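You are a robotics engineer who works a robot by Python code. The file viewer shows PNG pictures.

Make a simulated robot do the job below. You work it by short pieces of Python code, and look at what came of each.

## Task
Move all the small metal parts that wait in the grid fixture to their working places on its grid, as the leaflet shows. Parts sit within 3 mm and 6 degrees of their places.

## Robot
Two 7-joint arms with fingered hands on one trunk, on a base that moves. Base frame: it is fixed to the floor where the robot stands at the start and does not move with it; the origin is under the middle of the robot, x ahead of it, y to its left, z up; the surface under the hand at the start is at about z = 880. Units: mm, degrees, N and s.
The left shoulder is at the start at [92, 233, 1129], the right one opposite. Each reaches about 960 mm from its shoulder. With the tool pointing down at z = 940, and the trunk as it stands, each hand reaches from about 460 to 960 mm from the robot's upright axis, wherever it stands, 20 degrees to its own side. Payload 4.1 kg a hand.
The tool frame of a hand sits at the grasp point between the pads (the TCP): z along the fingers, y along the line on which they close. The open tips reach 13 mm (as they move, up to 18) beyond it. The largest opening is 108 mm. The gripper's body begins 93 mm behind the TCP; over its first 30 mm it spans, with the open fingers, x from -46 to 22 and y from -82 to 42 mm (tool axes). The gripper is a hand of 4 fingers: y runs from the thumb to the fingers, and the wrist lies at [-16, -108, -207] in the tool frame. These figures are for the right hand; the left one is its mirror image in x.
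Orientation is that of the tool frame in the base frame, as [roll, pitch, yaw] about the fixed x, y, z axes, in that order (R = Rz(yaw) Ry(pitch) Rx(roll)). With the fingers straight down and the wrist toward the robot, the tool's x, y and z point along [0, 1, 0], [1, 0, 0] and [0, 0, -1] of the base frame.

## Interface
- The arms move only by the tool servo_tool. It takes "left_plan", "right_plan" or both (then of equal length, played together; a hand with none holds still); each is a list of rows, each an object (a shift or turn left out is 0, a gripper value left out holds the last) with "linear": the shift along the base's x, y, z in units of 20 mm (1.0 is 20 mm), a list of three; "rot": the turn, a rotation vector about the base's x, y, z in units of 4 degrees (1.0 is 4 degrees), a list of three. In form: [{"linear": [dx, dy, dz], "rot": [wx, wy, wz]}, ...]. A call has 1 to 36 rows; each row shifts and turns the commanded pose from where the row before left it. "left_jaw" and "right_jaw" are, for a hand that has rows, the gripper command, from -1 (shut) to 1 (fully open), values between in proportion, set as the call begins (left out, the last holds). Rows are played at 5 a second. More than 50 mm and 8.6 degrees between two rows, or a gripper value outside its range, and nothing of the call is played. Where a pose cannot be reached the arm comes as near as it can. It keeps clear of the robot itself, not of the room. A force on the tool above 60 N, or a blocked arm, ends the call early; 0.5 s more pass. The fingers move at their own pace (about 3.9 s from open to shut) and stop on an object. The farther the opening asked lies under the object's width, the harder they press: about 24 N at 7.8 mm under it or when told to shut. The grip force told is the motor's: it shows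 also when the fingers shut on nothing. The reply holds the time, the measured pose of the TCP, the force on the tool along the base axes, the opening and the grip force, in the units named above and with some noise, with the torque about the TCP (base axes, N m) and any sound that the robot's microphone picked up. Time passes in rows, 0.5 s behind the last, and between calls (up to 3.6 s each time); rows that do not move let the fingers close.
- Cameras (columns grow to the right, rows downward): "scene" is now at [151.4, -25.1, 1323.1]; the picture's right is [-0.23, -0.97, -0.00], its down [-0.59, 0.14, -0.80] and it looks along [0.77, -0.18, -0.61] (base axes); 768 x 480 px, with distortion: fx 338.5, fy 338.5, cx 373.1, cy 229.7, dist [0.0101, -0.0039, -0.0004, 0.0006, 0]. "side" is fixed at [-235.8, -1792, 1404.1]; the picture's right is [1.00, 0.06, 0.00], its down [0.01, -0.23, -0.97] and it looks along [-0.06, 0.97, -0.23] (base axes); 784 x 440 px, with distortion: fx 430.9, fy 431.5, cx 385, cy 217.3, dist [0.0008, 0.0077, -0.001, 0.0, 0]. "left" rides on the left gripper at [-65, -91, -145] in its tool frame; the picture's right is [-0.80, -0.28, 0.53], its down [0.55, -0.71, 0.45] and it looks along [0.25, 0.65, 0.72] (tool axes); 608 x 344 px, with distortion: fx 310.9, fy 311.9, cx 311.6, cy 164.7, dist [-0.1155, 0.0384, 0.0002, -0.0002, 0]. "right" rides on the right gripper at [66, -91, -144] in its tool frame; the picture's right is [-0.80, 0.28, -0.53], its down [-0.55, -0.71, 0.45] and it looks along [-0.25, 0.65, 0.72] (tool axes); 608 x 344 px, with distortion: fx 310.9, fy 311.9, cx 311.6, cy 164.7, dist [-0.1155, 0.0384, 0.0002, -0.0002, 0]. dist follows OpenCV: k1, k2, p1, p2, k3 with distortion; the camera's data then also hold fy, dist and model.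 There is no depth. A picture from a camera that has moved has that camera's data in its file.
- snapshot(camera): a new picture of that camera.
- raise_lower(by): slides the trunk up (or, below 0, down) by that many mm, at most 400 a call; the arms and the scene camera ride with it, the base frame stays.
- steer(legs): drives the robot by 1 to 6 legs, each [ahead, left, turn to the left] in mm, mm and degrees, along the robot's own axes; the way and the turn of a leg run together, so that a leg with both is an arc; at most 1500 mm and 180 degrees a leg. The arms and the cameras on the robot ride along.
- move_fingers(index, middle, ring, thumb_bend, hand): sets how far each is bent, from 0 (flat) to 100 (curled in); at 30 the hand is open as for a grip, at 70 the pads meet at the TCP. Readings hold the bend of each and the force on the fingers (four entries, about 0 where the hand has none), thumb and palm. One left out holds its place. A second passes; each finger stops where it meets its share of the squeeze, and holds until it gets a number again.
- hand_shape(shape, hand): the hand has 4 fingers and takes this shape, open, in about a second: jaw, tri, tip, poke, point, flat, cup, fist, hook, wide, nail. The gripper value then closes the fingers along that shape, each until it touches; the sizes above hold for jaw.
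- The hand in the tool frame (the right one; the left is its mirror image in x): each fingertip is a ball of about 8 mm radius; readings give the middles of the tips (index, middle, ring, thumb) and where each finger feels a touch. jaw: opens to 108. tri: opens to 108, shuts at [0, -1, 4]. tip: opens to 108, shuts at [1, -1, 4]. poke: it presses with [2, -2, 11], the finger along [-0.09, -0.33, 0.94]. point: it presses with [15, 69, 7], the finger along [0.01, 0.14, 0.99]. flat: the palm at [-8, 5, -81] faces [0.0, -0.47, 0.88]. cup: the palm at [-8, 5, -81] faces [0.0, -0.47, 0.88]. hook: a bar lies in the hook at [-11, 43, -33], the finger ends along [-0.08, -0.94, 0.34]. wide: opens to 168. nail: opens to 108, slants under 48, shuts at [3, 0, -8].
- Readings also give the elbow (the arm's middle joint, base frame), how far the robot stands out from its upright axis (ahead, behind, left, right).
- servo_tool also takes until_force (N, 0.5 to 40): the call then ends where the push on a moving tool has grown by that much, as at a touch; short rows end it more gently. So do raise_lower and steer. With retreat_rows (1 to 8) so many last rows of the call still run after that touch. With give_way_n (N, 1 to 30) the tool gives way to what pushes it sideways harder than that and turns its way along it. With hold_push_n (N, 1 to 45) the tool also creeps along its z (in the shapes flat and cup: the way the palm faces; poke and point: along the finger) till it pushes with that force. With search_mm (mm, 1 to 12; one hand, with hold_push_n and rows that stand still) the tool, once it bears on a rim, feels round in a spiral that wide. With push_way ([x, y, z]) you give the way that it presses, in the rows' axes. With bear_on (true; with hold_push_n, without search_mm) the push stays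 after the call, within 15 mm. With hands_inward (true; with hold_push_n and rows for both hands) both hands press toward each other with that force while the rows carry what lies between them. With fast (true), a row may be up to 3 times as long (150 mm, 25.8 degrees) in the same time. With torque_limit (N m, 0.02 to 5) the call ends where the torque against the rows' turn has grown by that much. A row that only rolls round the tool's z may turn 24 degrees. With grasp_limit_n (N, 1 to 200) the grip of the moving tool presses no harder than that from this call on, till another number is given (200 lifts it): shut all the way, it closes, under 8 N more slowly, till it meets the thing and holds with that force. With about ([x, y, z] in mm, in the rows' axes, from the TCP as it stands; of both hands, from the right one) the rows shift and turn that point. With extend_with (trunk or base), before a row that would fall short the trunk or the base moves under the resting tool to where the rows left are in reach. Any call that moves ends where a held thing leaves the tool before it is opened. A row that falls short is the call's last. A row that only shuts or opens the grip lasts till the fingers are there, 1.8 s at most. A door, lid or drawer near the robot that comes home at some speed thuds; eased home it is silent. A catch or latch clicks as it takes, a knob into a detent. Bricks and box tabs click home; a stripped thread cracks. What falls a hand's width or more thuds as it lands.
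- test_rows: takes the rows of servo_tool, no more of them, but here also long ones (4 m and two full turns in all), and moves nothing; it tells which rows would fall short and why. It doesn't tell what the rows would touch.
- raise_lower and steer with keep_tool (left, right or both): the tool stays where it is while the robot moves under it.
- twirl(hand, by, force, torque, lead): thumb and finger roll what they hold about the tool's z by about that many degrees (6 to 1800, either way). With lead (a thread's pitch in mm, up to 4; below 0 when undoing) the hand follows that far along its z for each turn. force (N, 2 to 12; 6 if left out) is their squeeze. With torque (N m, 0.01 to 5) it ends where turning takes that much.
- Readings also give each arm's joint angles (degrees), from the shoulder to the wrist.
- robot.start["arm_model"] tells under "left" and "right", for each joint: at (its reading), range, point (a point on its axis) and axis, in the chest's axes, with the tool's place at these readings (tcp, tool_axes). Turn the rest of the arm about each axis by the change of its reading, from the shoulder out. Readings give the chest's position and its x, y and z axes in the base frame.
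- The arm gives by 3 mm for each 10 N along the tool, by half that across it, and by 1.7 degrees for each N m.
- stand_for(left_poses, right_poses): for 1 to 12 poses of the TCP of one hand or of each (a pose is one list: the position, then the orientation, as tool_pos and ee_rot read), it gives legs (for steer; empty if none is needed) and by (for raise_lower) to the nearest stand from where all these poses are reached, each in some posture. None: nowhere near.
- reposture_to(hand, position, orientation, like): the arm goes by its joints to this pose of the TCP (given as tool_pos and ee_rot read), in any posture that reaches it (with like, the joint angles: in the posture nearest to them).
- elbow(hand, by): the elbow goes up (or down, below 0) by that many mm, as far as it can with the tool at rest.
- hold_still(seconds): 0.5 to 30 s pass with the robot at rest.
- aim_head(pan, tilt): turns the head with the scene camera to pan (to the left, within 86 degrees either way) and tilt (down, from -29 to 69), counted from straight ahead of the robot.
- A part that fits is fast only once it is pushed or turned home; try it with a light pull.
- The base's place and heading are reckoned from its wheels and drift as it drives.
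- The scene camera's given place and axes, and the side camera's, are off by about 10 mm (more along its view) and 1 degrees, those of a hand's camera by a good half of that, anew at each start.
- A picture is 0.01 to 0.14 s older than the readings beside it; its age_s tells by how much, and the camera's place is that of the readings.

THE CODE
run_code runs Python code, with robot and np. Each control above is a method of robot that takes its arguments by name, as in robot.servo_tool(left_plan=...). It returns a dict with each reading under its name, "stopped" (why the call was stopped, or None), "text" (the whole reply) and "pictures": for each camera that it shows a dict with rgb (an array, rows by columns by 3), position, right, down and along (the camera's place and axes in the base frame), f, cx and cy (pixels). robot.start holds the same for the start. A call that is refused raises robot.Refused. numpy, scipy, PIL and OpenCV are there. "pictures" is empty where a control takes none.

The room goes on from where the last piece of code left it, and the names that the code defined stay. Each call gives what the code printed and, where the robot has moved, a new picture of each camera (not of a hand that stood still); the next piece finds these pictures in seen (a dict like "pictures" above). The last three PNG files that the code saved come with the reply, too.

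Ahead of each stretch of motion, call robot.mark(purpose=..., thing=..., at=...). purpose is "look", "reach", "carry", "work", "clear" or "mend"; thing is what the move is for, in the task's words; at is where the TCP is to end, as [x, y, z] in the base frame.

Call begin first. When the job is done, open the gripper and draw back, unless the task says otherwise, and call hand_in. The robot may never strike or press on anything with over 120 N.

Request:
begin()

```text
The code runs in /workdir/runs/start0.
t: 0.0
left_tool_pos: [675.5, 59.5, 1208.5]
left_ee_rot: [-179.8, 0.0, 90.0]
left_force: [0.5, -0.9, -0.4]
left_ft_torque: [-0.01, -0.02, -0.01]
left_opening: 107.2
left_gripper_force: 0.1
left_shape: jaw
left_bend: [30.0, 30.0, 30.0, 30.0]
left_finger forces: [0.1, 0.0, 0.0, 0.0, 0.0, 0.0]
left_fingertips: [[-8.6, 60.8, 3.8], [10.0, 61.0, 3.9], [28.1, 61.8, -0.3], [7.7, -61.0, 1.2]]
left_joint angles: [90.5, 33.4, -36.5, 95.8, 58.9, -115.6, 63.4]
left_elbow: [463.3, 309.1, 1184.0]
right_tool_pos: [503.6, -450.3, 1132.7]
right_ee_rot: [180.0, -0.1, 90.0]
right_force: [0.0, -0.7, 1.1]
right_ft_torque: [0.0, -0.02, -0.02]
right_opening: 107.8
right_gripper_force: 0.1
right_shape: jaw
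right_bend: [30.0, 30.0, 30.0, 30.0]
right_finger forces: [0.1, 0.0, 0.0, 0.0, 0.0, 0.0]
right_fingertips: [[8.6, 60.2, 3.8], [-9.2, 62.0, 4.1], [-28.4, 61.9, -0.4], [-7.7, -61.5, 2.7]]
right_joint angles: [30.7, 83.6, 14.1, 125.4, 85.7, -101.0, 41.9]
right_elbow: [180.2, -608.1, 1107.4]
trunk travel left (down, up): [-615.0, 325.0]
robot x, y, heading: [-1.5, -2.1, 0.0]
stands out: [757.0, 289.0, 384.0, 690.0]
chest position: [3.7, -0.8, 1107.5]
chest axes: [[1.0, 0.0, -0.0039], [0.0, 1.0, 0.0017], [0.0039, -0.0017, 1.0]]
head pan, tilt: [-13.3, 37.0]
at 0 s; pictures: scene, right, left, side
```

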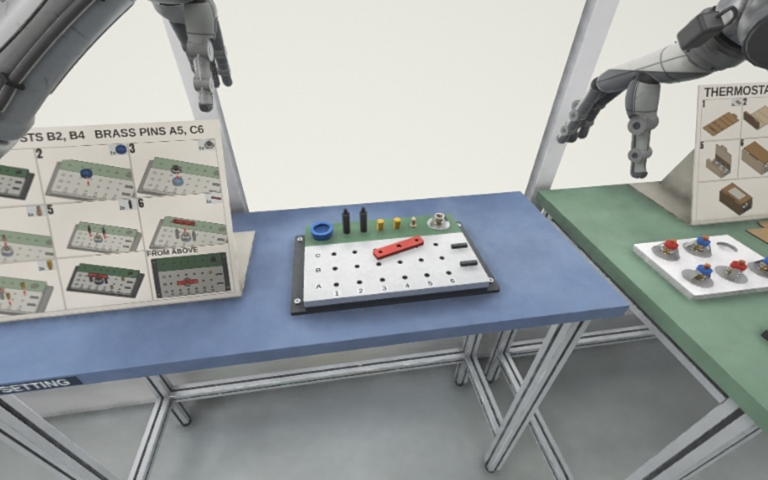

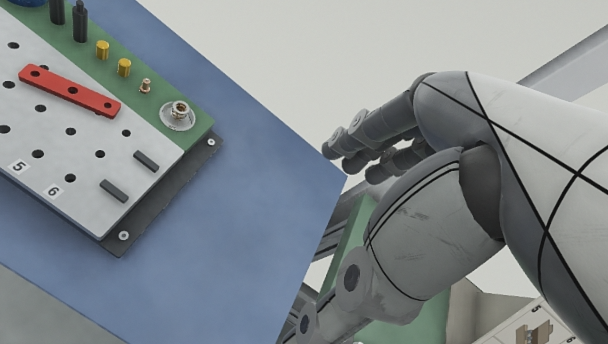

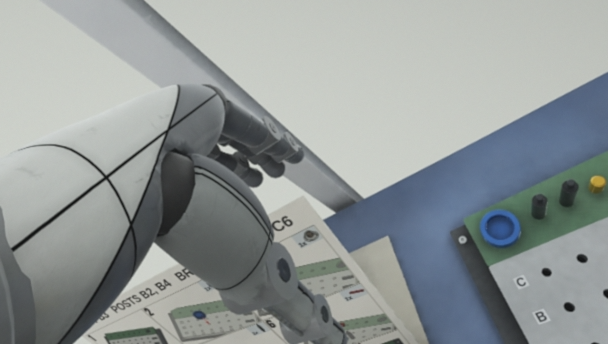

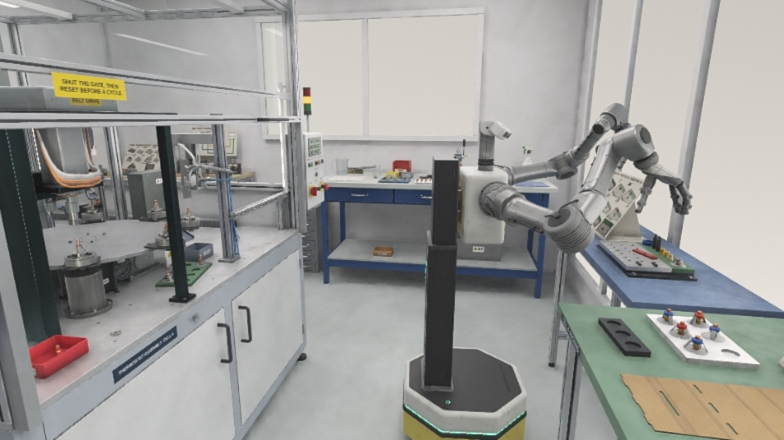

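```python
from PIL import Image
import cv2, os
S=robot.start
print(S.keys())
P=S['pictures']
for k,v in P.items(): print(k,{a:(b if a!='rgb' else b.shape) for a,b in v.items()})
def crop(p,box,s,name):
    im=Image.fromarray(p['rgb'] if isinstance(p,dict) else p).crop(box)
    im=im.resize((int(im.width*s),int(im.height*s)),Image.LANCZOS); im.save(name)
crop(P['scene'],(0,110,260,330),5,'a.png')
crop(P['scene'],(280,190,510,325),6,'b.png')
crop(P['right'],(0,0,250,270),4,'c.png')
print(S['arm_model'])
```

```text
dict_keys(['stopped', 'text', 't', 'left_tool_pos', 'left_ee_rot', 'left_force', 'left_ft_torque', 'left_opening', 'left_gripper_force', 'left_shape', 'left_bend', 'left_finger forces', 'left_fingertips', 'left_joint angles', 'left_elbow', 'right_tool_pos', 'right_ee_rot', 'right_force', 'right_ft_torque', 'right_opening', 'right_gripper_force', 'right_shape', 'right_bend', 'right_finger forces', 'right_fingertips', 'right_joint angles', 'right_elbow', 'trunk travel left (down, up)', 'robot x, y, heading', 'stands out', 'chest position', 'chest axes', 'head pan, tilt', 'pictures', 'arm_model'])
scene {'position': array([ 151.4,  -25.1, 1323.1]), 'right': array([-2.305e-01, -9.731e-01, -7.000e-04]), 'down': array([-0.5892,  0.1402, -0.7957]), 'along': array([ 0.7744, -0.183 , -0.6057]), 'f': 338.5, 'cx': 373.1, 'cy': 229.7, 'fy': 338.5, 'dist': array([ 0.0101, -0.0039, -0.0004,  0.0006,  0.    ]), 'model': 'radial', 'age_s': 0.134, 'rgb': (480, 768, 3)}
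right {'position': array([ 412.6, -384.3, 1276.2]), 'right': array([ 0.2833, -0.7991,  0.5303]), 'down': array([-0.707 , -0.5476, -0.4475]), 'along': array([ 0.6479, -0.2482, -0.7202]), 'f': 310.9, 'cx': 311.6, 'cy': 164.7, 'fy': 311.9, 'dist': array([-0.1155,  0.0384,  0.0002, -0.0002,  0.    ]), 'model': 'radial', 'age_s': 0.105, 'rgb': (344, 608, 3)}
left {'position': array([ 585.3,   -5.6, 1352.3]), 'right': array([-0.2834, -0.7973, -0.533 ]), 'down': array([-0.7072,  0.5491, -0.4454]), 'along': array([ 0.6478,  0.2506, -0.7194]), 'f': 310.9, 'cx': 311.6, 'cy': 164.7, 'fy': 311.9, 'dist': array([-0.1155,  0.0384,  0.0002, -0.0002,  0.    ]), 'model': 'radial', 'age_s': 0.122, 'rgb': (344, 608, 3)}
side {'position': array([ -235.8, -1792. ,  1404.1]), 'right': array([0.9984, 0.0572, 0.    ]), 'down': array([ 0.0132, -0.2296, -0.9732]), 'along': array([-0.0557,  0.9716, -0.2299]), 'f': 430.9, 'cx': 385.0, 'cy': 217.3, 'fy': 431.5, 'dist': array([ 0.0008,  0.0077, -0.001 ,  0.    ,  0.    ]), 'model': 'radial', 'age_s': 0.118, 'rgb': (440, 784, 3)}
{'left': {'at': [90.54, 33.4, -36.48, 95.79, 58.87, -115.59, 63.41], 'range': [[-66.0, 170.0], [-23.0, 147.0], [-147.0, 147.0], [2.0, 144.0], [-164.0, 164.0], [-115.0, 115.0], [-172.0, 172.0]], 'point': [[65.7, 167.5, 0.3], [87.4, 234.6, 21.2], [197.6, 265.0, 32.1], [459.8, 311.1, 76.4], [496.6, 231.9, 143.6], [556.0, 80.4, 311.4], [589.4, 80.3, 267.7]], 'axis': [[0.0011, -0.9558, -0.2939], [-0.0131, -0.2939, 0.9557], [-0.9598, -0.2642, -0.0944], [0.2331, -0.5639, -0.7923], [-0.0585, 0.8051, -0.5902], [-0.7104, -0.4489, -0.542], [-0.6072, 0.0018, 0.7945]], 'slides': [False, False, False, False, False, False, False], 'tcp': [665.7, 63.7, 105.3], 'tool_axes': [[-0.0001, 1.0, -0.0023], [1.0, 0.0001, 0.0068], [0.0068, -0.0023, -1.0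]]}, 'right': {'at': [30.7, 83.56, 14.11, 125.42, 85.65, -100.98, 41.89], 'range': [[-66.0, 170.0], [-23.0, 147.0], [-147.0, 147.0], [2.0, 144.0], [-164.0, 164.0], [-115.0, 115.0], [-172.0, 172.0]], 'point': [[65.7, -163.8, 0.8], [76.8, -236.5, 3.9], [100.3, -348.7, -2.5], [177.9, -607.2, 4.1], [245.4, -560.9, 77.9], [384.5, -461.9, 237.6], [417.9, -462.1, 193.9]], 'axis': [[-0.0012, -0.9548, 0.2971], [-0.858, -0.1517, -0.4908], [0.2049, -0.9772, -0.0561], [-0.6661, -0.1812, 0.7235], [0.4657, 0.6567, 0.5932], [0.5305, -0.7437, 0.4068], [0.6066, -0.0022, -0.795]], 'slides': [False, False, False, False, False, False, False], 'tcp': [494.0, -446.3, 31.3], 'tool_axes': [[0.0005, 1.0, -0.0023], [1.0, -0.0005, 0.0061], [0.0061, -0.0023, -1.0]]}}
at 0 s; pictures: a.png, b.png, c.png
```

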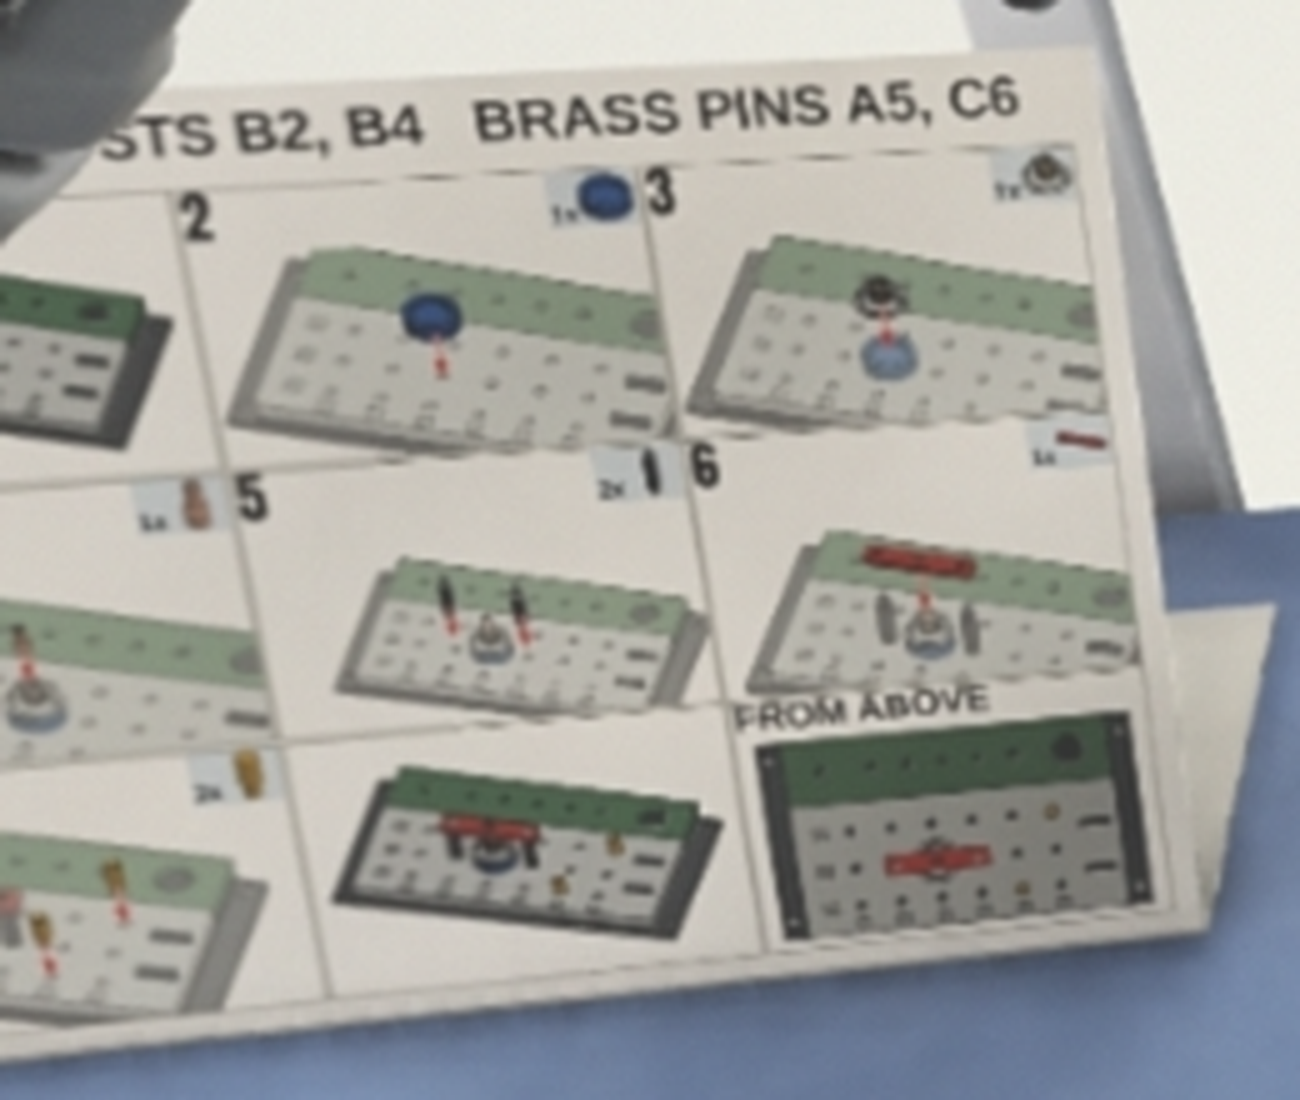

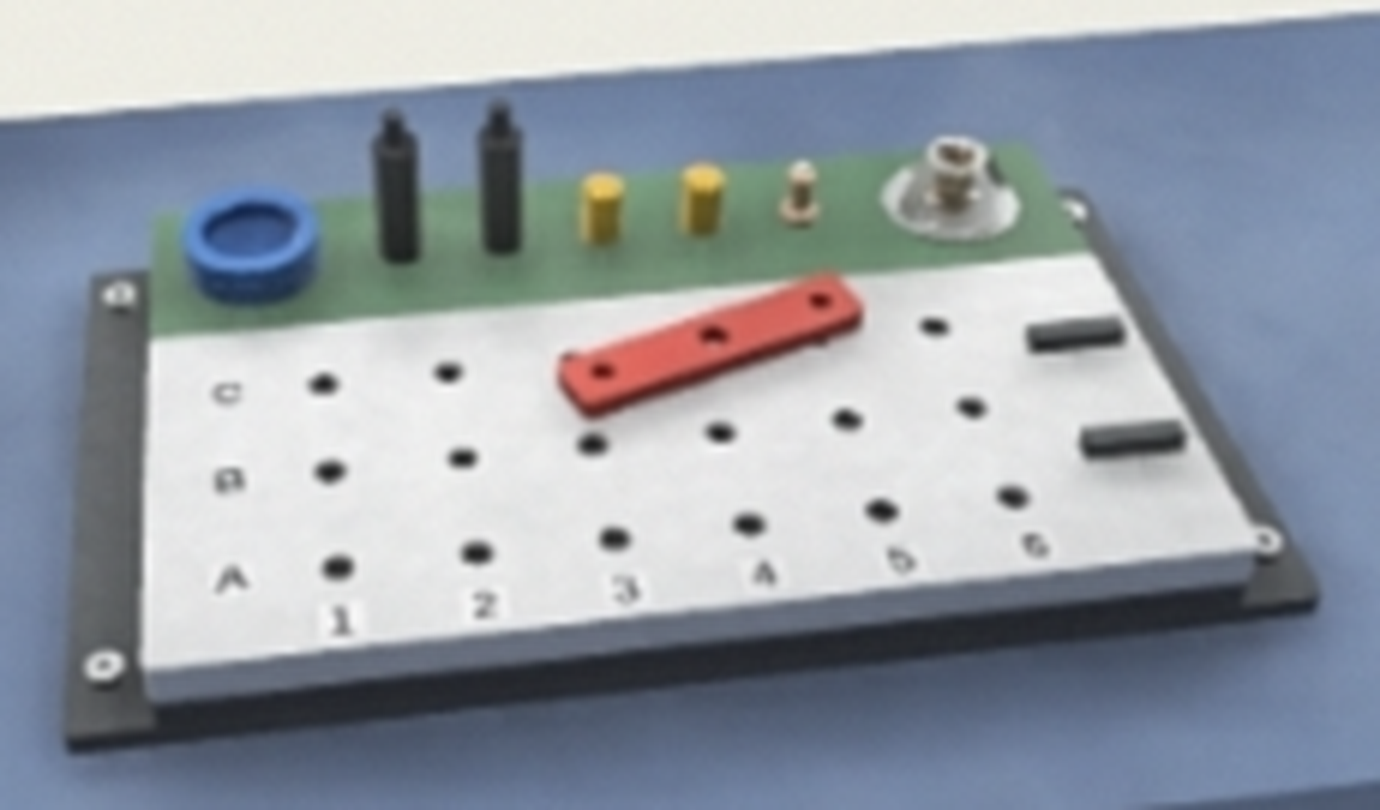

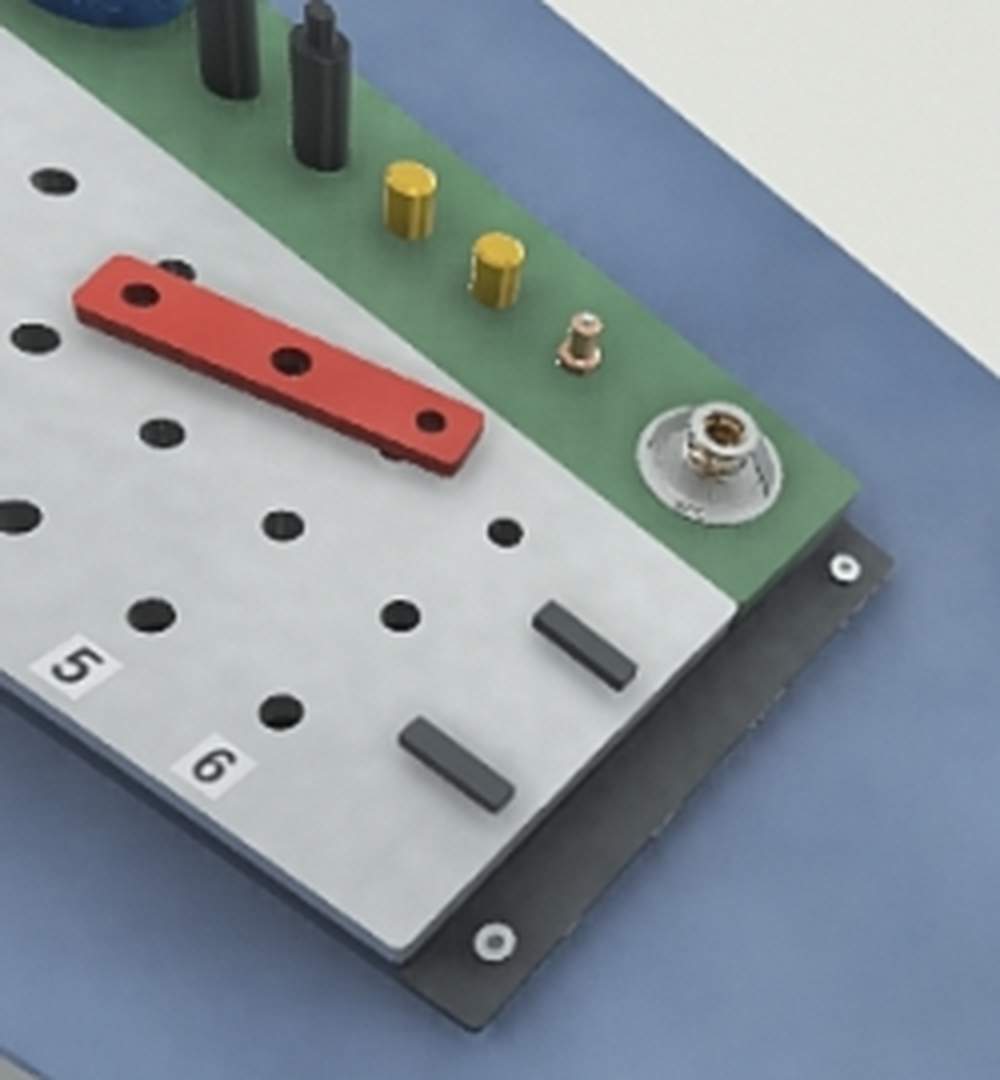

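```python
def snap(cam,n=6):
    ps=[robot.snapshot(camera=cam) for i in range(n)]
    ps=[p['pictures'][cam] if 'pictures' in p else p for p in ps]
    q=dict(ps[-1]); q['rgb']=np.clip(np.mean([p['rgb'].astype(float) for p in ps],0)+.5,0,255).astype(np.uint8)
    for k in ['position','right','down','along']: q[k]=np.mean([p[k] for p in ps],0)
    return q
P0={c:snap(c,8) for c in ['scene','right','left']}
for c in P0: print(c,P0[c]['position'],P0[c]['along'])
robot.mark(purpose='look',thing='the leaflet',at=[503.6,-450.3,1132.7])
r=robot.aim_head(pan=22,tilt=33)
print(r['text'])
L1=snap('scene',8)
Image.fromarray(L1['rgb']).save('a.png')
crop(L1,(200,120,480,340),5,'b.png')
crop(P0['left'],(60,180,440,344),4,'c.png')
```

```text
scene [ 151.4  -25.1 1323.1] [ 0.7744 -0.183  -0.6057]
right [ 412.6 -384.3 1276.2] [ 0.6479 -0.2482 -0.7202]
left [ 585.3   -5.6 1352.3] [ 0.6478  0.2506 -0.7194]
t: 1.4
left_tool_pos: [675.2, 59.7, 1208.7]
left_ee_rot: [-179.8, 0.0, 90.0]
left_force: [0.9, 0.1, 0.5]
left_ft_torque: [-0.05, 0.01, 0.02]
left_opening: 107.2
left_gripper_force: 0.0
left_shape: jaw
left_bend: [30.0, 30.0, 30.0, 30.0]
left_finger forces: [0.1, 0.0, 0.0, 0.0, 0.0, 0.0]
left_fingertips: [[-8.6, 60.8, 3.8], [10.0, 61.0, 3.9], [28.1, 61.8, -0.3], [7.7, -61.0, 1.2]]
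left_joint angles: [90.6, 33.4, -36.5, 95.8, 58.9, -115.7, 63.4]
left_elbow: [463.3, 309.1, 1184.0]
right_tool_pos: [503.3, -450.0, 1132.5]
right_ee_rot: [-179.9, -0.1, 90.0]
right_force: [0.8, -0.1, -0.8]
right_ft_torque: [0.01, -0.03, -0.01]
right_opening: 107.8
right_gripper_force: 0.0
right_shape: jaw
right_bend: [30.0, 30.0, 30.0, 30.0]
right_finger forces: [0.1, 0.0, 0.1, 0.1, 0.0, 0.0]
right_fingertips: [[8.6, 60.2, 3.8], [-9.2, 62.0, 4.1], [-28.4, 61.9, -0.4], [-7.7, -61.5, 2.7]]
right_joint angles: [30.7, 83.6, 14.1, 125.5, 85.7, -101.0, 42.0]
right_elbow: [180.2, -608.1, 1107.4]
trunk travel left (down, up): [-615.0, 325.0]
robot x, y, heading: [-1.5, -2.1, 0.0]
stands out: [757.0, 289.0, 384.0, 690.0]
chest position: [3.7, -0.8, 1107.5]
chest axes: [[1.0, 0.0, -0.0039], [0.0, 1.0, 0.0016], [0.0039, -0.0016, 1.0]]
head pan, tilt: [21.9, 32.9]
at 1 s; pictures: scene, side, a.png, b.png, c.png
```

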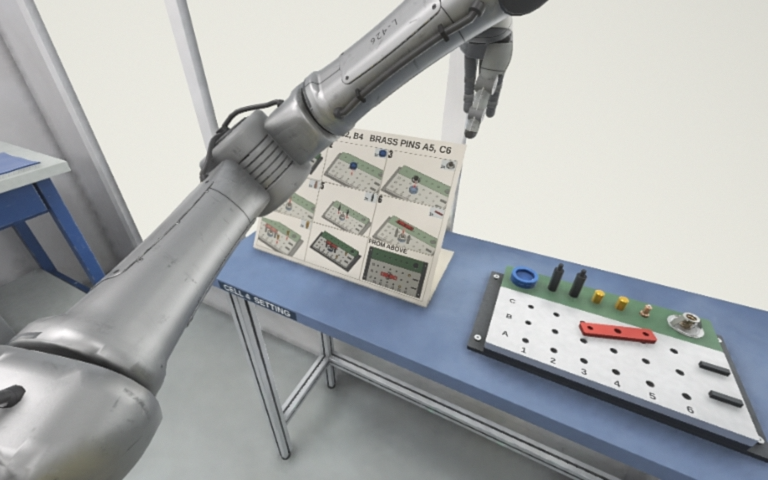

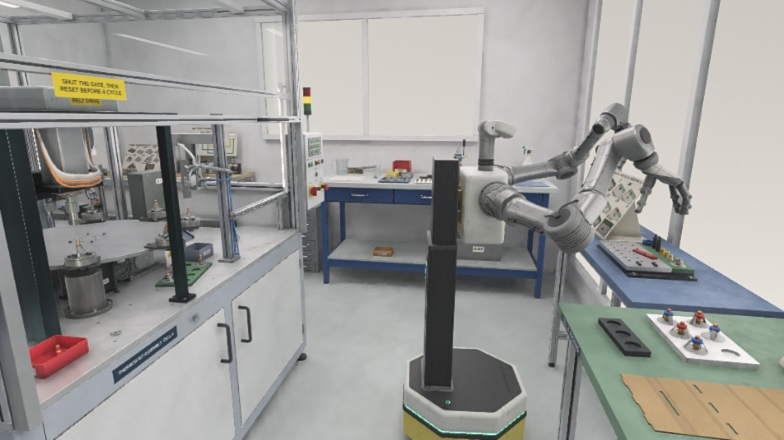

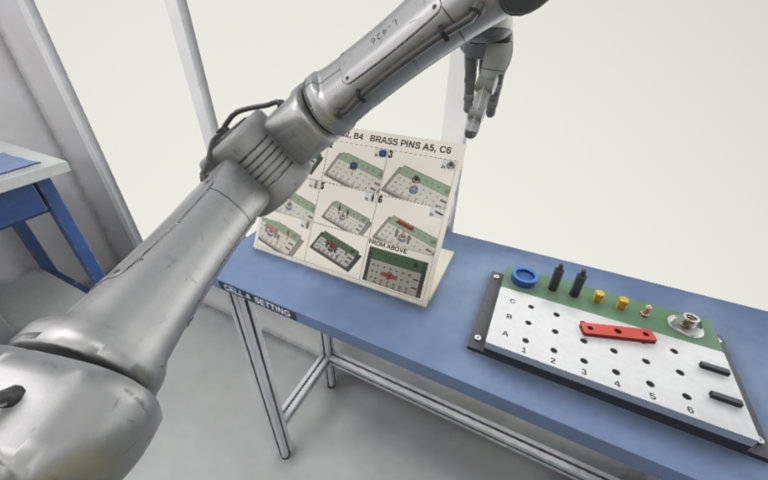

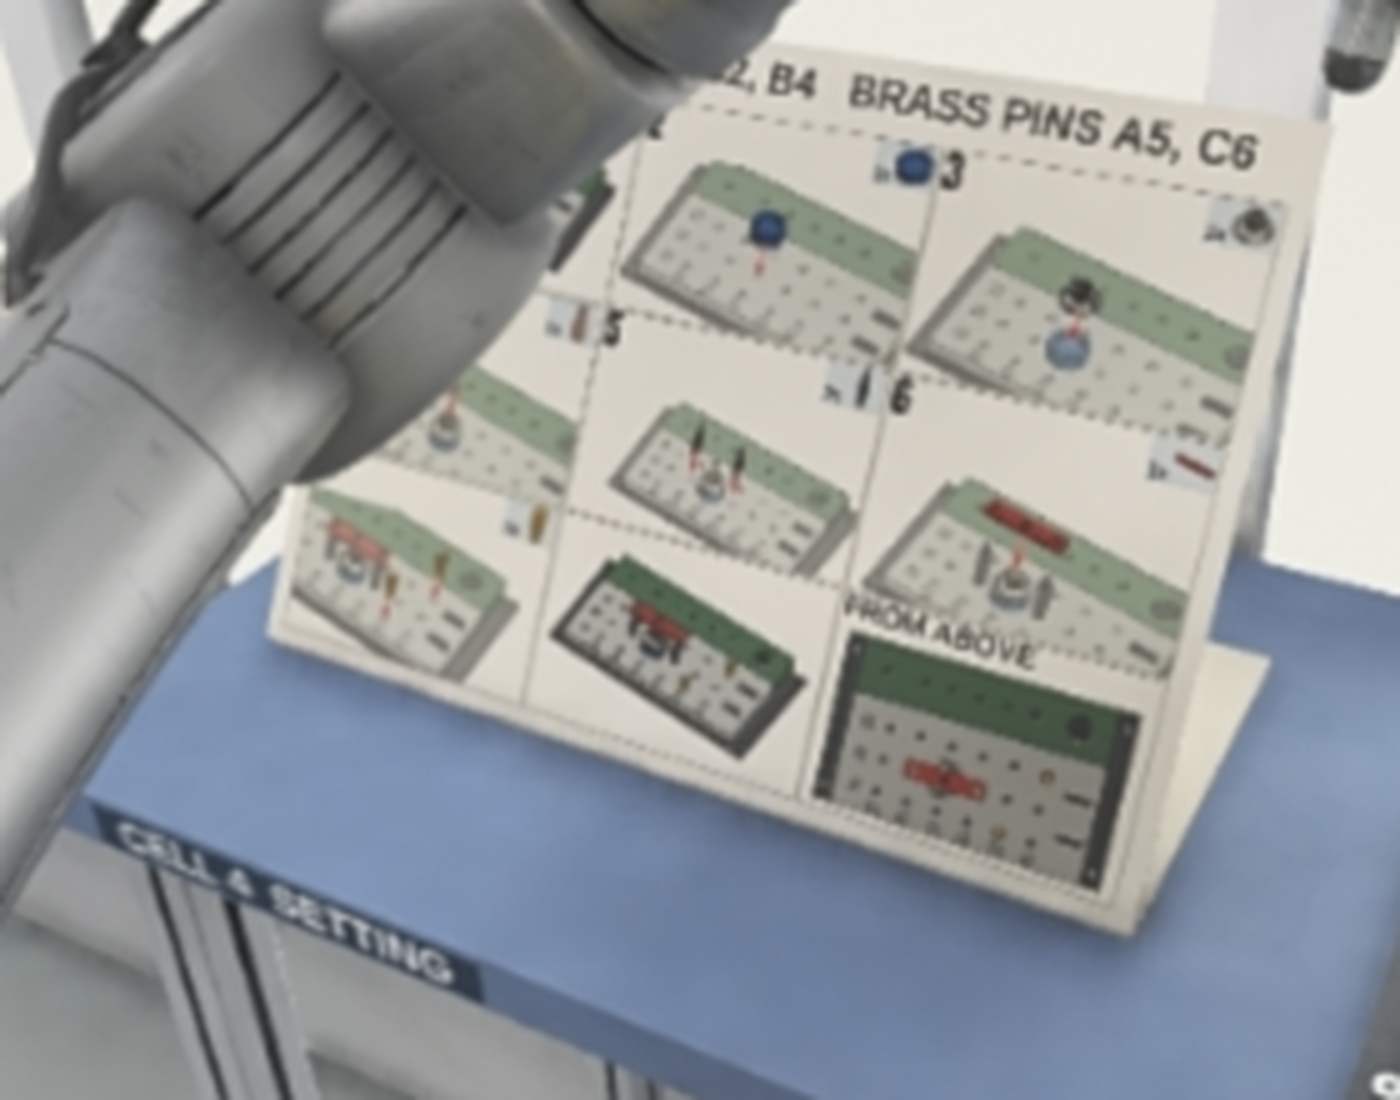

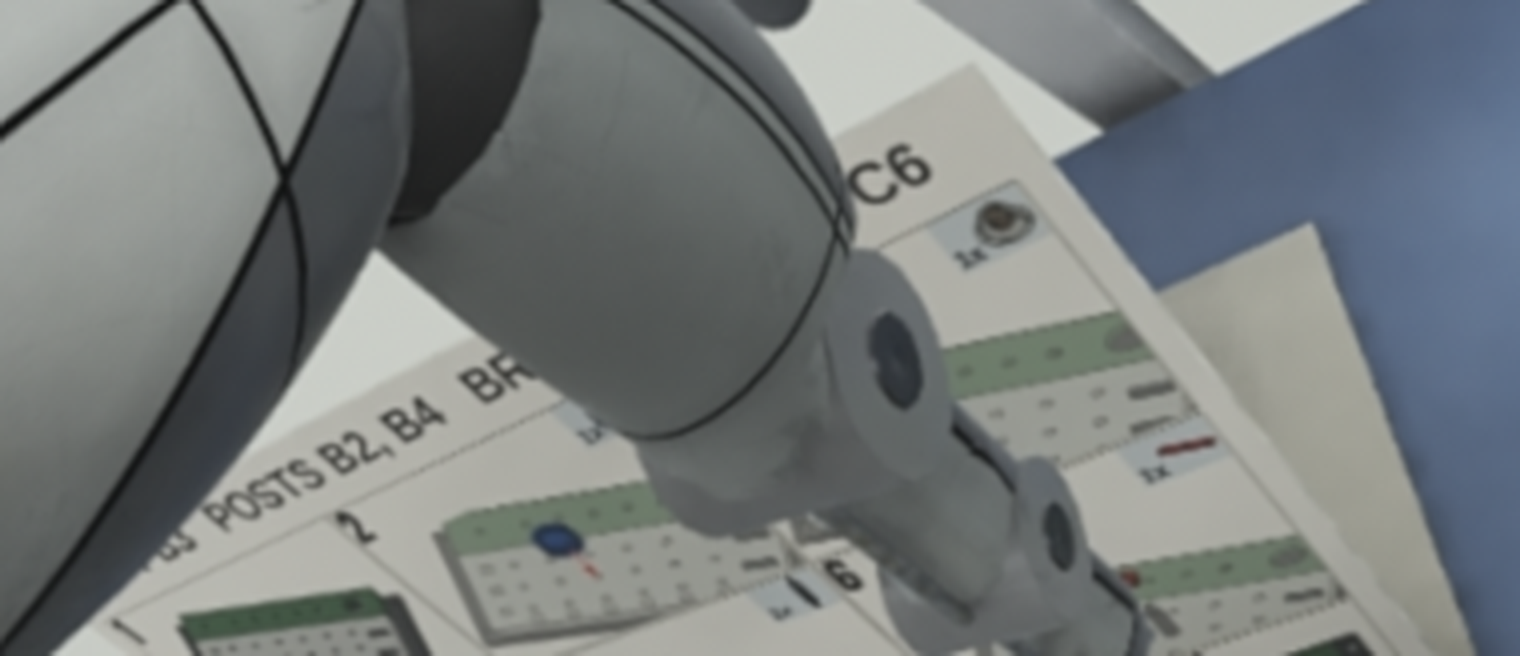

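```python
from scipy.spatial.transform import Rotation as Rot
from scipy.optimize import least_squares
from scipy import ndimage as ndi
np.set_printoptions(precision=2,suppress=True,linewidth=160)
def camR(p):
    R=np.array([p['right'],p['down'],p['along']]).T
    u,s,vt=np.linalg.svd(R); return u@vt
def Kof(p): return np.array([[p['f'],0,p['cx']],[0,p['fy'],p['cy']],[0,0,1.]])
def pose(p,c=None):
    R=camR(p); t=np.array(p['position'],float)
    if c is not None:
        t=t+R@c[:3]; R=R@Rot.from_rotvec(np.radians(c[3:6])).as_matrix()
    return R,t
def proj(p,X,c=None):
    R,t=pose(p,c); X=np.atleast_2d(np.array(X,float)); Y=(X-t)@R
    x=Y[:,0]/Y[:,2]; y=Y[:,1]/Y[:,2]; k1,k2,p1,p2,k3=p['dist']; r2=x*x+y*y
    d=1+k1*r2+k2*r2**2+k3*r2**3
    xd=x*d+2*p1*x*y+p2*(r2+2*x*x); yd=y*d+p1*(r2+2*y*y)+2*p2*x*y
    return np.c_[p['f']*xd+p['cx'],p['fy']*yd+p['cy']]
def ray(p,uv,c=None):
    R,t=pose(p,c)
    n=cv2.undistortPointsIter(np.array(uv,float).reshape(-1,1,2),Kof(p),np.array(p['dist'],float),None,None,(3,50,1e-9)).reshape(-1,2)
    d=np.c_[n,np.ones(len(n))]@R.T
    return t,d/np.linalg.norm(d,axis=1)[:,None]
def onz(p,uv,z,c=None):
    t,d=ray(p,uv,c); return t+d*((z-t[2])/d[:,2])[:,None]
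def tri(obs):
    A=np.zeros((3,3));b=np.zeros(3)
    for t,d in obs:
        d=d.ravel(); M=np.eye(3)-np.outer(d,d);A+=M;b+=M@t
    return np.linalg.solve(A,b)
def blob(p,uv,rad=6):
    g=p['rgb'].astype(float).mean(2); u,v=uv
    for it in range(3):
        x0,y0=int(round(u)),int(round(v))
        ys,xs=np.mgrid[max(0,y0-rad):min(g.shape[0],y0+rad+1),max(0,x0-rad):min(g.shape[1],x0+rad+1)]
        w=g[ys,xs]; bg=np.percentile(w,70); lo=w.min()
        m=np.clip((bg-w)/(bg-lo)-0.25,0,0.5)
        u=(m*xs).sum()/m.sum(); v=(m*ys).sum()/m.sum()
    return np.array([u,v])
hs={'A1':(338,568),'A2':(477,553),'A3':(614,539),'A4':(749,524),'A5':(881,511),'A6':(1012,497),'B1':(329,471),'B2':(462,458),'B3':(592,444),'B4':(720,432),'B5':(847,419),'B6':(971,407),'C1':(323,384),'C2':(448,372),'C6':(934,326)}
oS={k:blob(P0['scene'],(280+(a+.5)/6-.5,190+(b+.5)/6-.5),4) for k,(a,b) in hs.items()}
hr={'C2':(53,181),'B3':(35,339),'B4':(161,433),'B5':(282,525),'B6':(400,615),'A5':(150,615),'A6':(280,711),'C6':(504,532)}
oR={k:blob(P0['right'],((a+.5)/4-.5,(b+.5)/4-.5),9) for k,(a,b) in hr.items()}
oL={k:blob(P0['left'],v,8) for k,v in {'C1':(546,272),'C2':(582,258),'B1':(569,306)}.items()}
for k in oR: print(k,tri([ray(P0['scene'],oS[k]),ray(P0['right'],oR[k])]))
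for k in oL: print(k,tri([ray(P0['scene'],oS[k]),ray(P0['left'],oL[k])]))
def gridpt(g,k):
    i='ABC'.index(k[0])-1; j=int(k[1])-3
    a=np.radians(g[3]); ex=np.array([np.cos(a),np.sin(a),0]); ey=np.array([np.sin(a),-np.cos(a),0])
    return np.array(g[:3])+g[4]*i*ex+g[4]*j*ey
def res(x):
    g=x[:5]; out=[]
    for p,o,c,s in [(P0['scene'],oS,x[5:11],1),(P0['right'],oR,x[11:17],.6),(P0['left'],oL,x[17:23],.6)]:
        out+=list(((proj(p,[gridpt(g,k) for k in o],c)-np.array(list(o.values())))/0.2).ravel())
        out+=list(c/(s*np.array([5,5,8,.6,.6,.6])))
    return np.array(out)
s=least_squares(res,np.r_[600,-120,905,-5,36,np.zeros(18)])
print(s.x[:5],s.x[5:].reshape(3,6),s.cost, np.sqrt(np.diag(np.linalg.inv(s.jac.T@s.jac)))[:5])
G=s.x[:5];CS=s.x[5:11];CR=s.x[11:17];CL=s.x[17:]
```

```text
C2 [ 635.38 -101.87  899.76]
B3 [ 589.97 -139.24  902.03]
B4 [ 587.25 -178.84  898.21]
B5 [ 584.45 -219.69  896.46]
B6 [ 581.64 -260.76  894.43]
A5 [ 542.16 -215.56  898.34]
A6 [ 538.98 -256.5   896.61]
C6 [ 624.52 -265.06  892.47]
C1 [639.54 -67.45 898.79]
C2 [ 635.21 -107.13  899.92]
B1 [599.   -63.5  899.25]
[ 588.19 -149.54  903.87   -5.86   40.6 ] [[  2.36  -4.51 -15.16   0.01   0.83   0.39]
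 [ -2.19  -0.17   8.64  -0.04   0.21  -0.39]
 [ -0.    -0.05  -3.26  -0.02   0.1   -0.  ]] 24.212027543477888 [3.47 2.44 5.4  0.24 0.43]
at 1 s; pictures: none, as the robot has not moved
```

```python
def res2(x): return np.r_[res(x),(x[4]-40)/0.01]
s=least_squares(res2,s.x); print(s.x[:5],s.x[5:].reshape(3,6),s.cost)
G=s.x[:5];CS=s.x[5:11];CR=s.x[11:17];CL=s.x[17:]
def axes(g):
    a=np.radians(g[3]); return np.array([np.sin(a),-np.cos(a),0]),np.array([np.cos(a),np.sin(a),0])
def F2B(q,g=None):
    g=G if g is None else g
    eu,ev=axes(g); q=np.array(q,float); return np.array(g[:3])+q[...,0:1]*eu+q[...,1:2]*ev+q[...,2:3]*np.array([0,0,1.])
def B2F(X,g=None):
    g=G if g is None else g
    eu,ev=axes(g); d=np.array(X,float)-g[:3]; return np.stack([d@eu,d@ev,d[...,2]],-1)
def ortho(p,c,h=0,box=(-140,200,-80,130),s=4):
    us=np.arange(box[0],box[1],1/s); vs=np.arange(box[3],box[2],-1/s)
    U,V=np.meshgrid(us,vs); X=F2B(np.stack([U,V,U*0+h],-1)).reshape(-1,3)
    uv=proj(p,X,c).reshape(*U.shape,2).astype(np.float32)
    im=cv2.remap(p['rgb'],uv[...,0],uv[...,1],cv2.INTER_CUBIC)
    for u in range(int(np.ceil(box[0]/20))*20,box[1],20):
        for v in range(int(np.ceil(box[2]/20))*20,box[3],20):
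            cv2.drawMarker(im,(int((u-box[0])*s),int((box[3]-v)*s)),(255,0,255),cv2.MARKER_CROSS,7,1)
        cv2.putText(im,str(u),(int((u-box[0])*s)-10,12),0,.4,(255,255,0),1)
    for v in range(int(np.ceil(box[2]/20))*20,box[3],20): cv2.putText(im,str(v),(0,int((box[3]-v)*s)+4),0,.4,(255,255,0),1)
    return im
Image.fromarray(ortho(P0['scene'],CS)).save('a.png')
Image.fromarray(ortho(P0['right'],CR)).save('b.png')
crop(P0['left'],(460,160,608,280),9,'c.png')
```

```text
[ 585.42 -150.35  910.39   -5.86   40.  ] [[  3.76  -6.69 -11.79   0.06   0.86   0.39]
 [ -3.7   -1.74   7.3   -0.02   0.17  -0.36]
 [  1.83   0.15  -4.84  -0.08   0.28  -0.05]] 25.215642579138766
at 1 s; pictures: a.png, b.png, c.png
```

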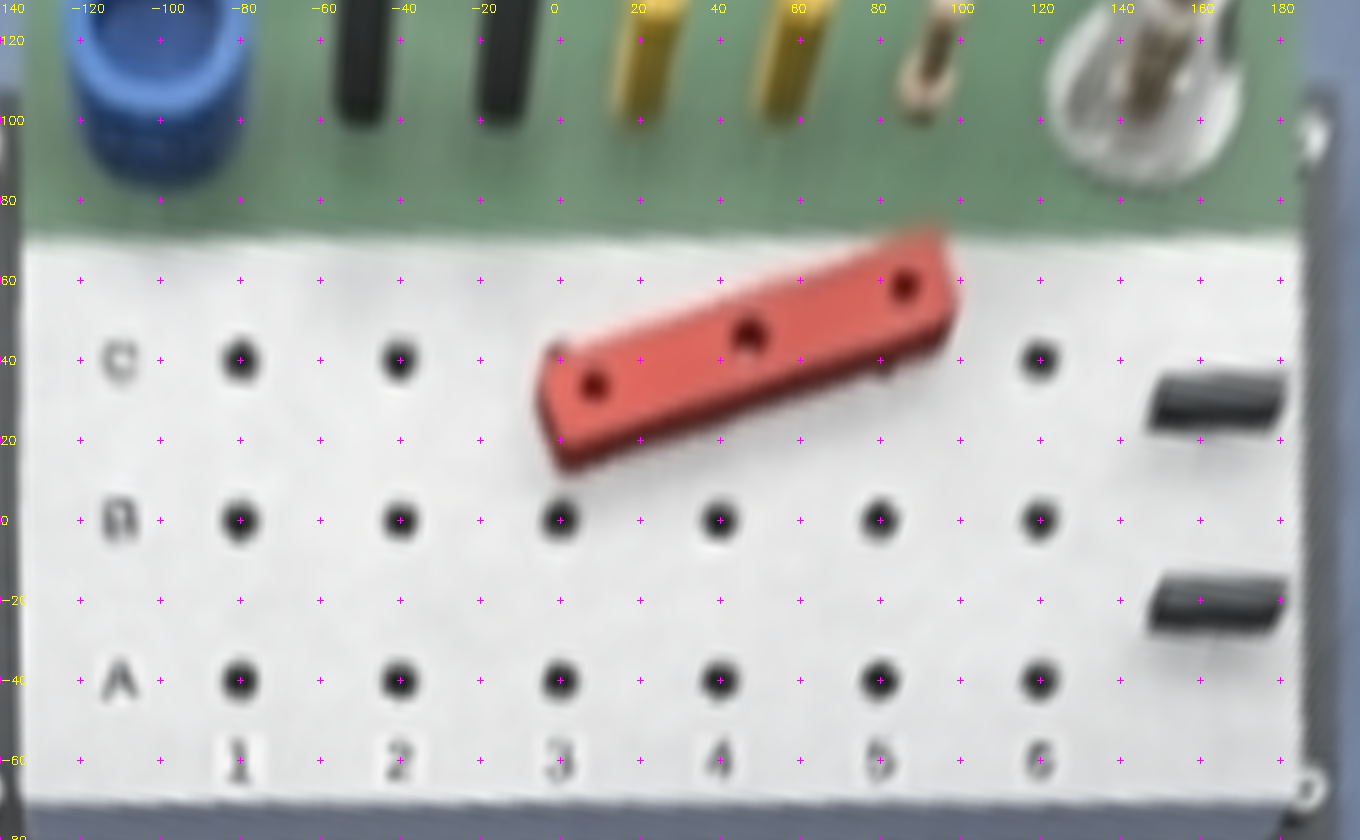

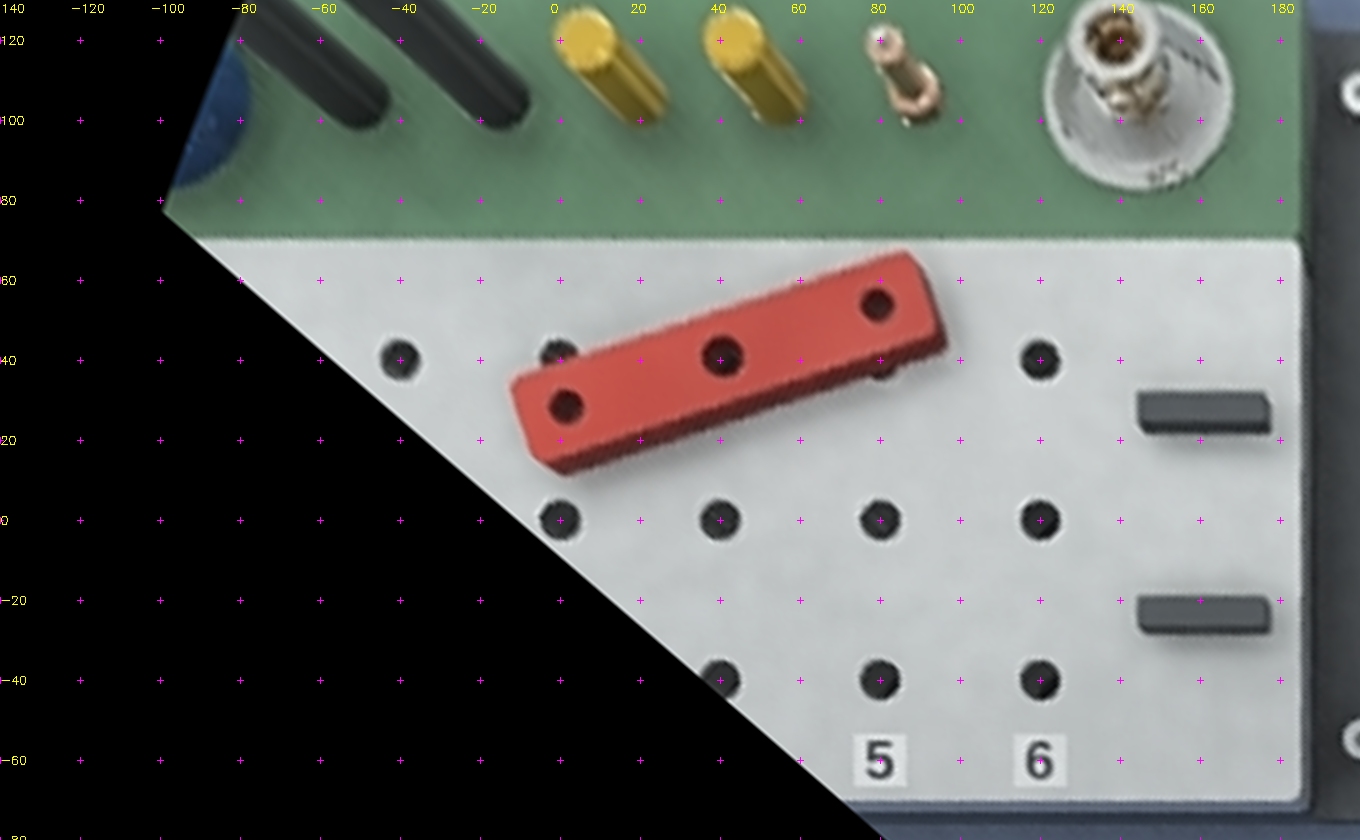

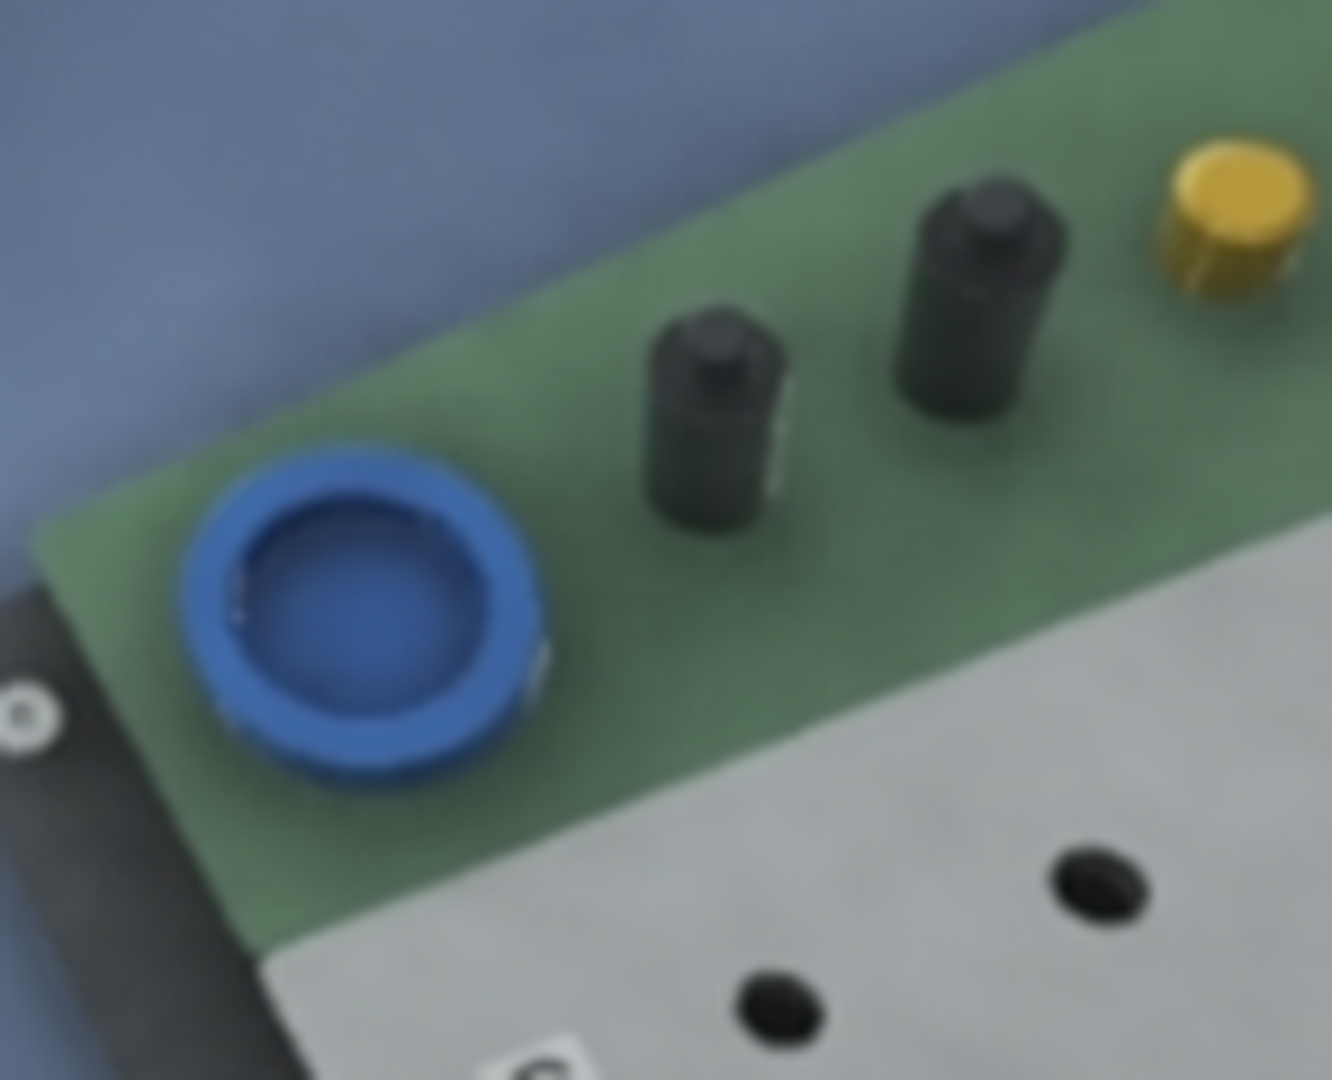

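```python
def circ(u,v,h,r,n=48):
    a=np.linspace(0,2*np.pi,n+1); return np.c_[u+r*np.cos(a),v+r*np.sin(a),h+0*a]
def over(p,c,curves,box,s,name,fix=True,gam=1.0,col=(255,0,255)):
    rgb=(255*(p['rgb']/255.)**gam).astype(np.uint8)
    im=Image.fromarray(rgb).crop(box); im=np.array(im.resize((im.width*s,im.height*s),Image.BICUBIC))
    for cv in curves:
        uv=proj(p,F2B(cv) if fix else cv,c); uv=(uv-np.array(box[:2])+.5)*s-.5
        for q in uv: cv2.circle(im,(int(round(q[0])),int(round(q[1]))),1,col,-1)
    if name: Image.fromarray(im).save(name)
    return im
def barm(u,v,a,h0,t=8,L=104,W=24):
    a=np.radians(a); e=np.array([np.cos(a),np.sin(a)]); n=np.array([-e[1],e[0]]); c=np.array([u,v]); out=[]
    cs=[c+sx*L/2*e+sy*W/2*n for sx,sy in [(1,1),(1,-1),(-1,-1),(-1,1),(1,1)]]
    pl=np.vstack([np.linspace(cs[i],cs[i+1],30) for i in range(4)])
    out+=[np.c_[pl,np.full(len(pl),h0+t)],np.c_[pl,np.full(len(pl),h0)][::2]]
    for k,r in [(-40,4),(0,5),(40,4)]: out.append(circ(*(c+k*e),h0+t,r,20))
    return out
def T2(a,b):
    return B2F(tri([ray(P0['scene'],(280+(a[0]+.5)/6-.5,190+(a[1]+.5)/6-.5),CS),ray(P0['right'],((b[0]+.5)/4-.5,(b[1]+.5)/4-.5),CR)]))
print('post2 tip',T2((499,106),(319,10)),'shoulder',T2((500,133),(320,42)))
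print('brass',T2((603,185),(410,179)),T2((703,177),(498,250)))
print('copper',T2((802,168),(587,322)),'body',T2((957,154),(724,428)))
print('bar',T2((602,371),(140,294)),T2((712,334),(290,360)),T2((819,301),(430,421)))
M=[circ(-100,105,0,22),circ(-100,105,18,22),circ(-100,105,18,15.5)]
for u in(-50,-15): M+=[circ(u,105,0,7.5,24),circ(u,105,46,7.5,24),circ(u,105,56,3.5,16)]
for u in(20,55): M+=[circ(u,105,0,7,24),circ(u,105,20,7,24)]
M+=[circ(90,105,3,6,24),circ(90,105,19,4,16),circ(145,105,1,23),circ(145,105,21,10)]+barm(45.1,36.8,18,0)
over(P0['scene'],CS,M,(300,195,470,270),8,'a.png')
over(P0['right'],CR,M,(0,0,210,140),7,'b.png')
over(P0['left'],CL,M,(460,160,608,280),8,'c.png');
```

```text
post2 tip [-15.01 104.85  56.84] shoulder [-14.74 104.87  45.81]
brass [ 20.28 104.5   21.17] [ 55.01 104.45  21.11]
copper [ 90.13 104.94  20.73] body [144.9  104.64  21.99]
bar [ 6.86 24.54  8.  ] [44.72 36.95  8.05] [82.84 49.36  7.67]
at 1 s; pictures: a.png, b.png, c.png
```

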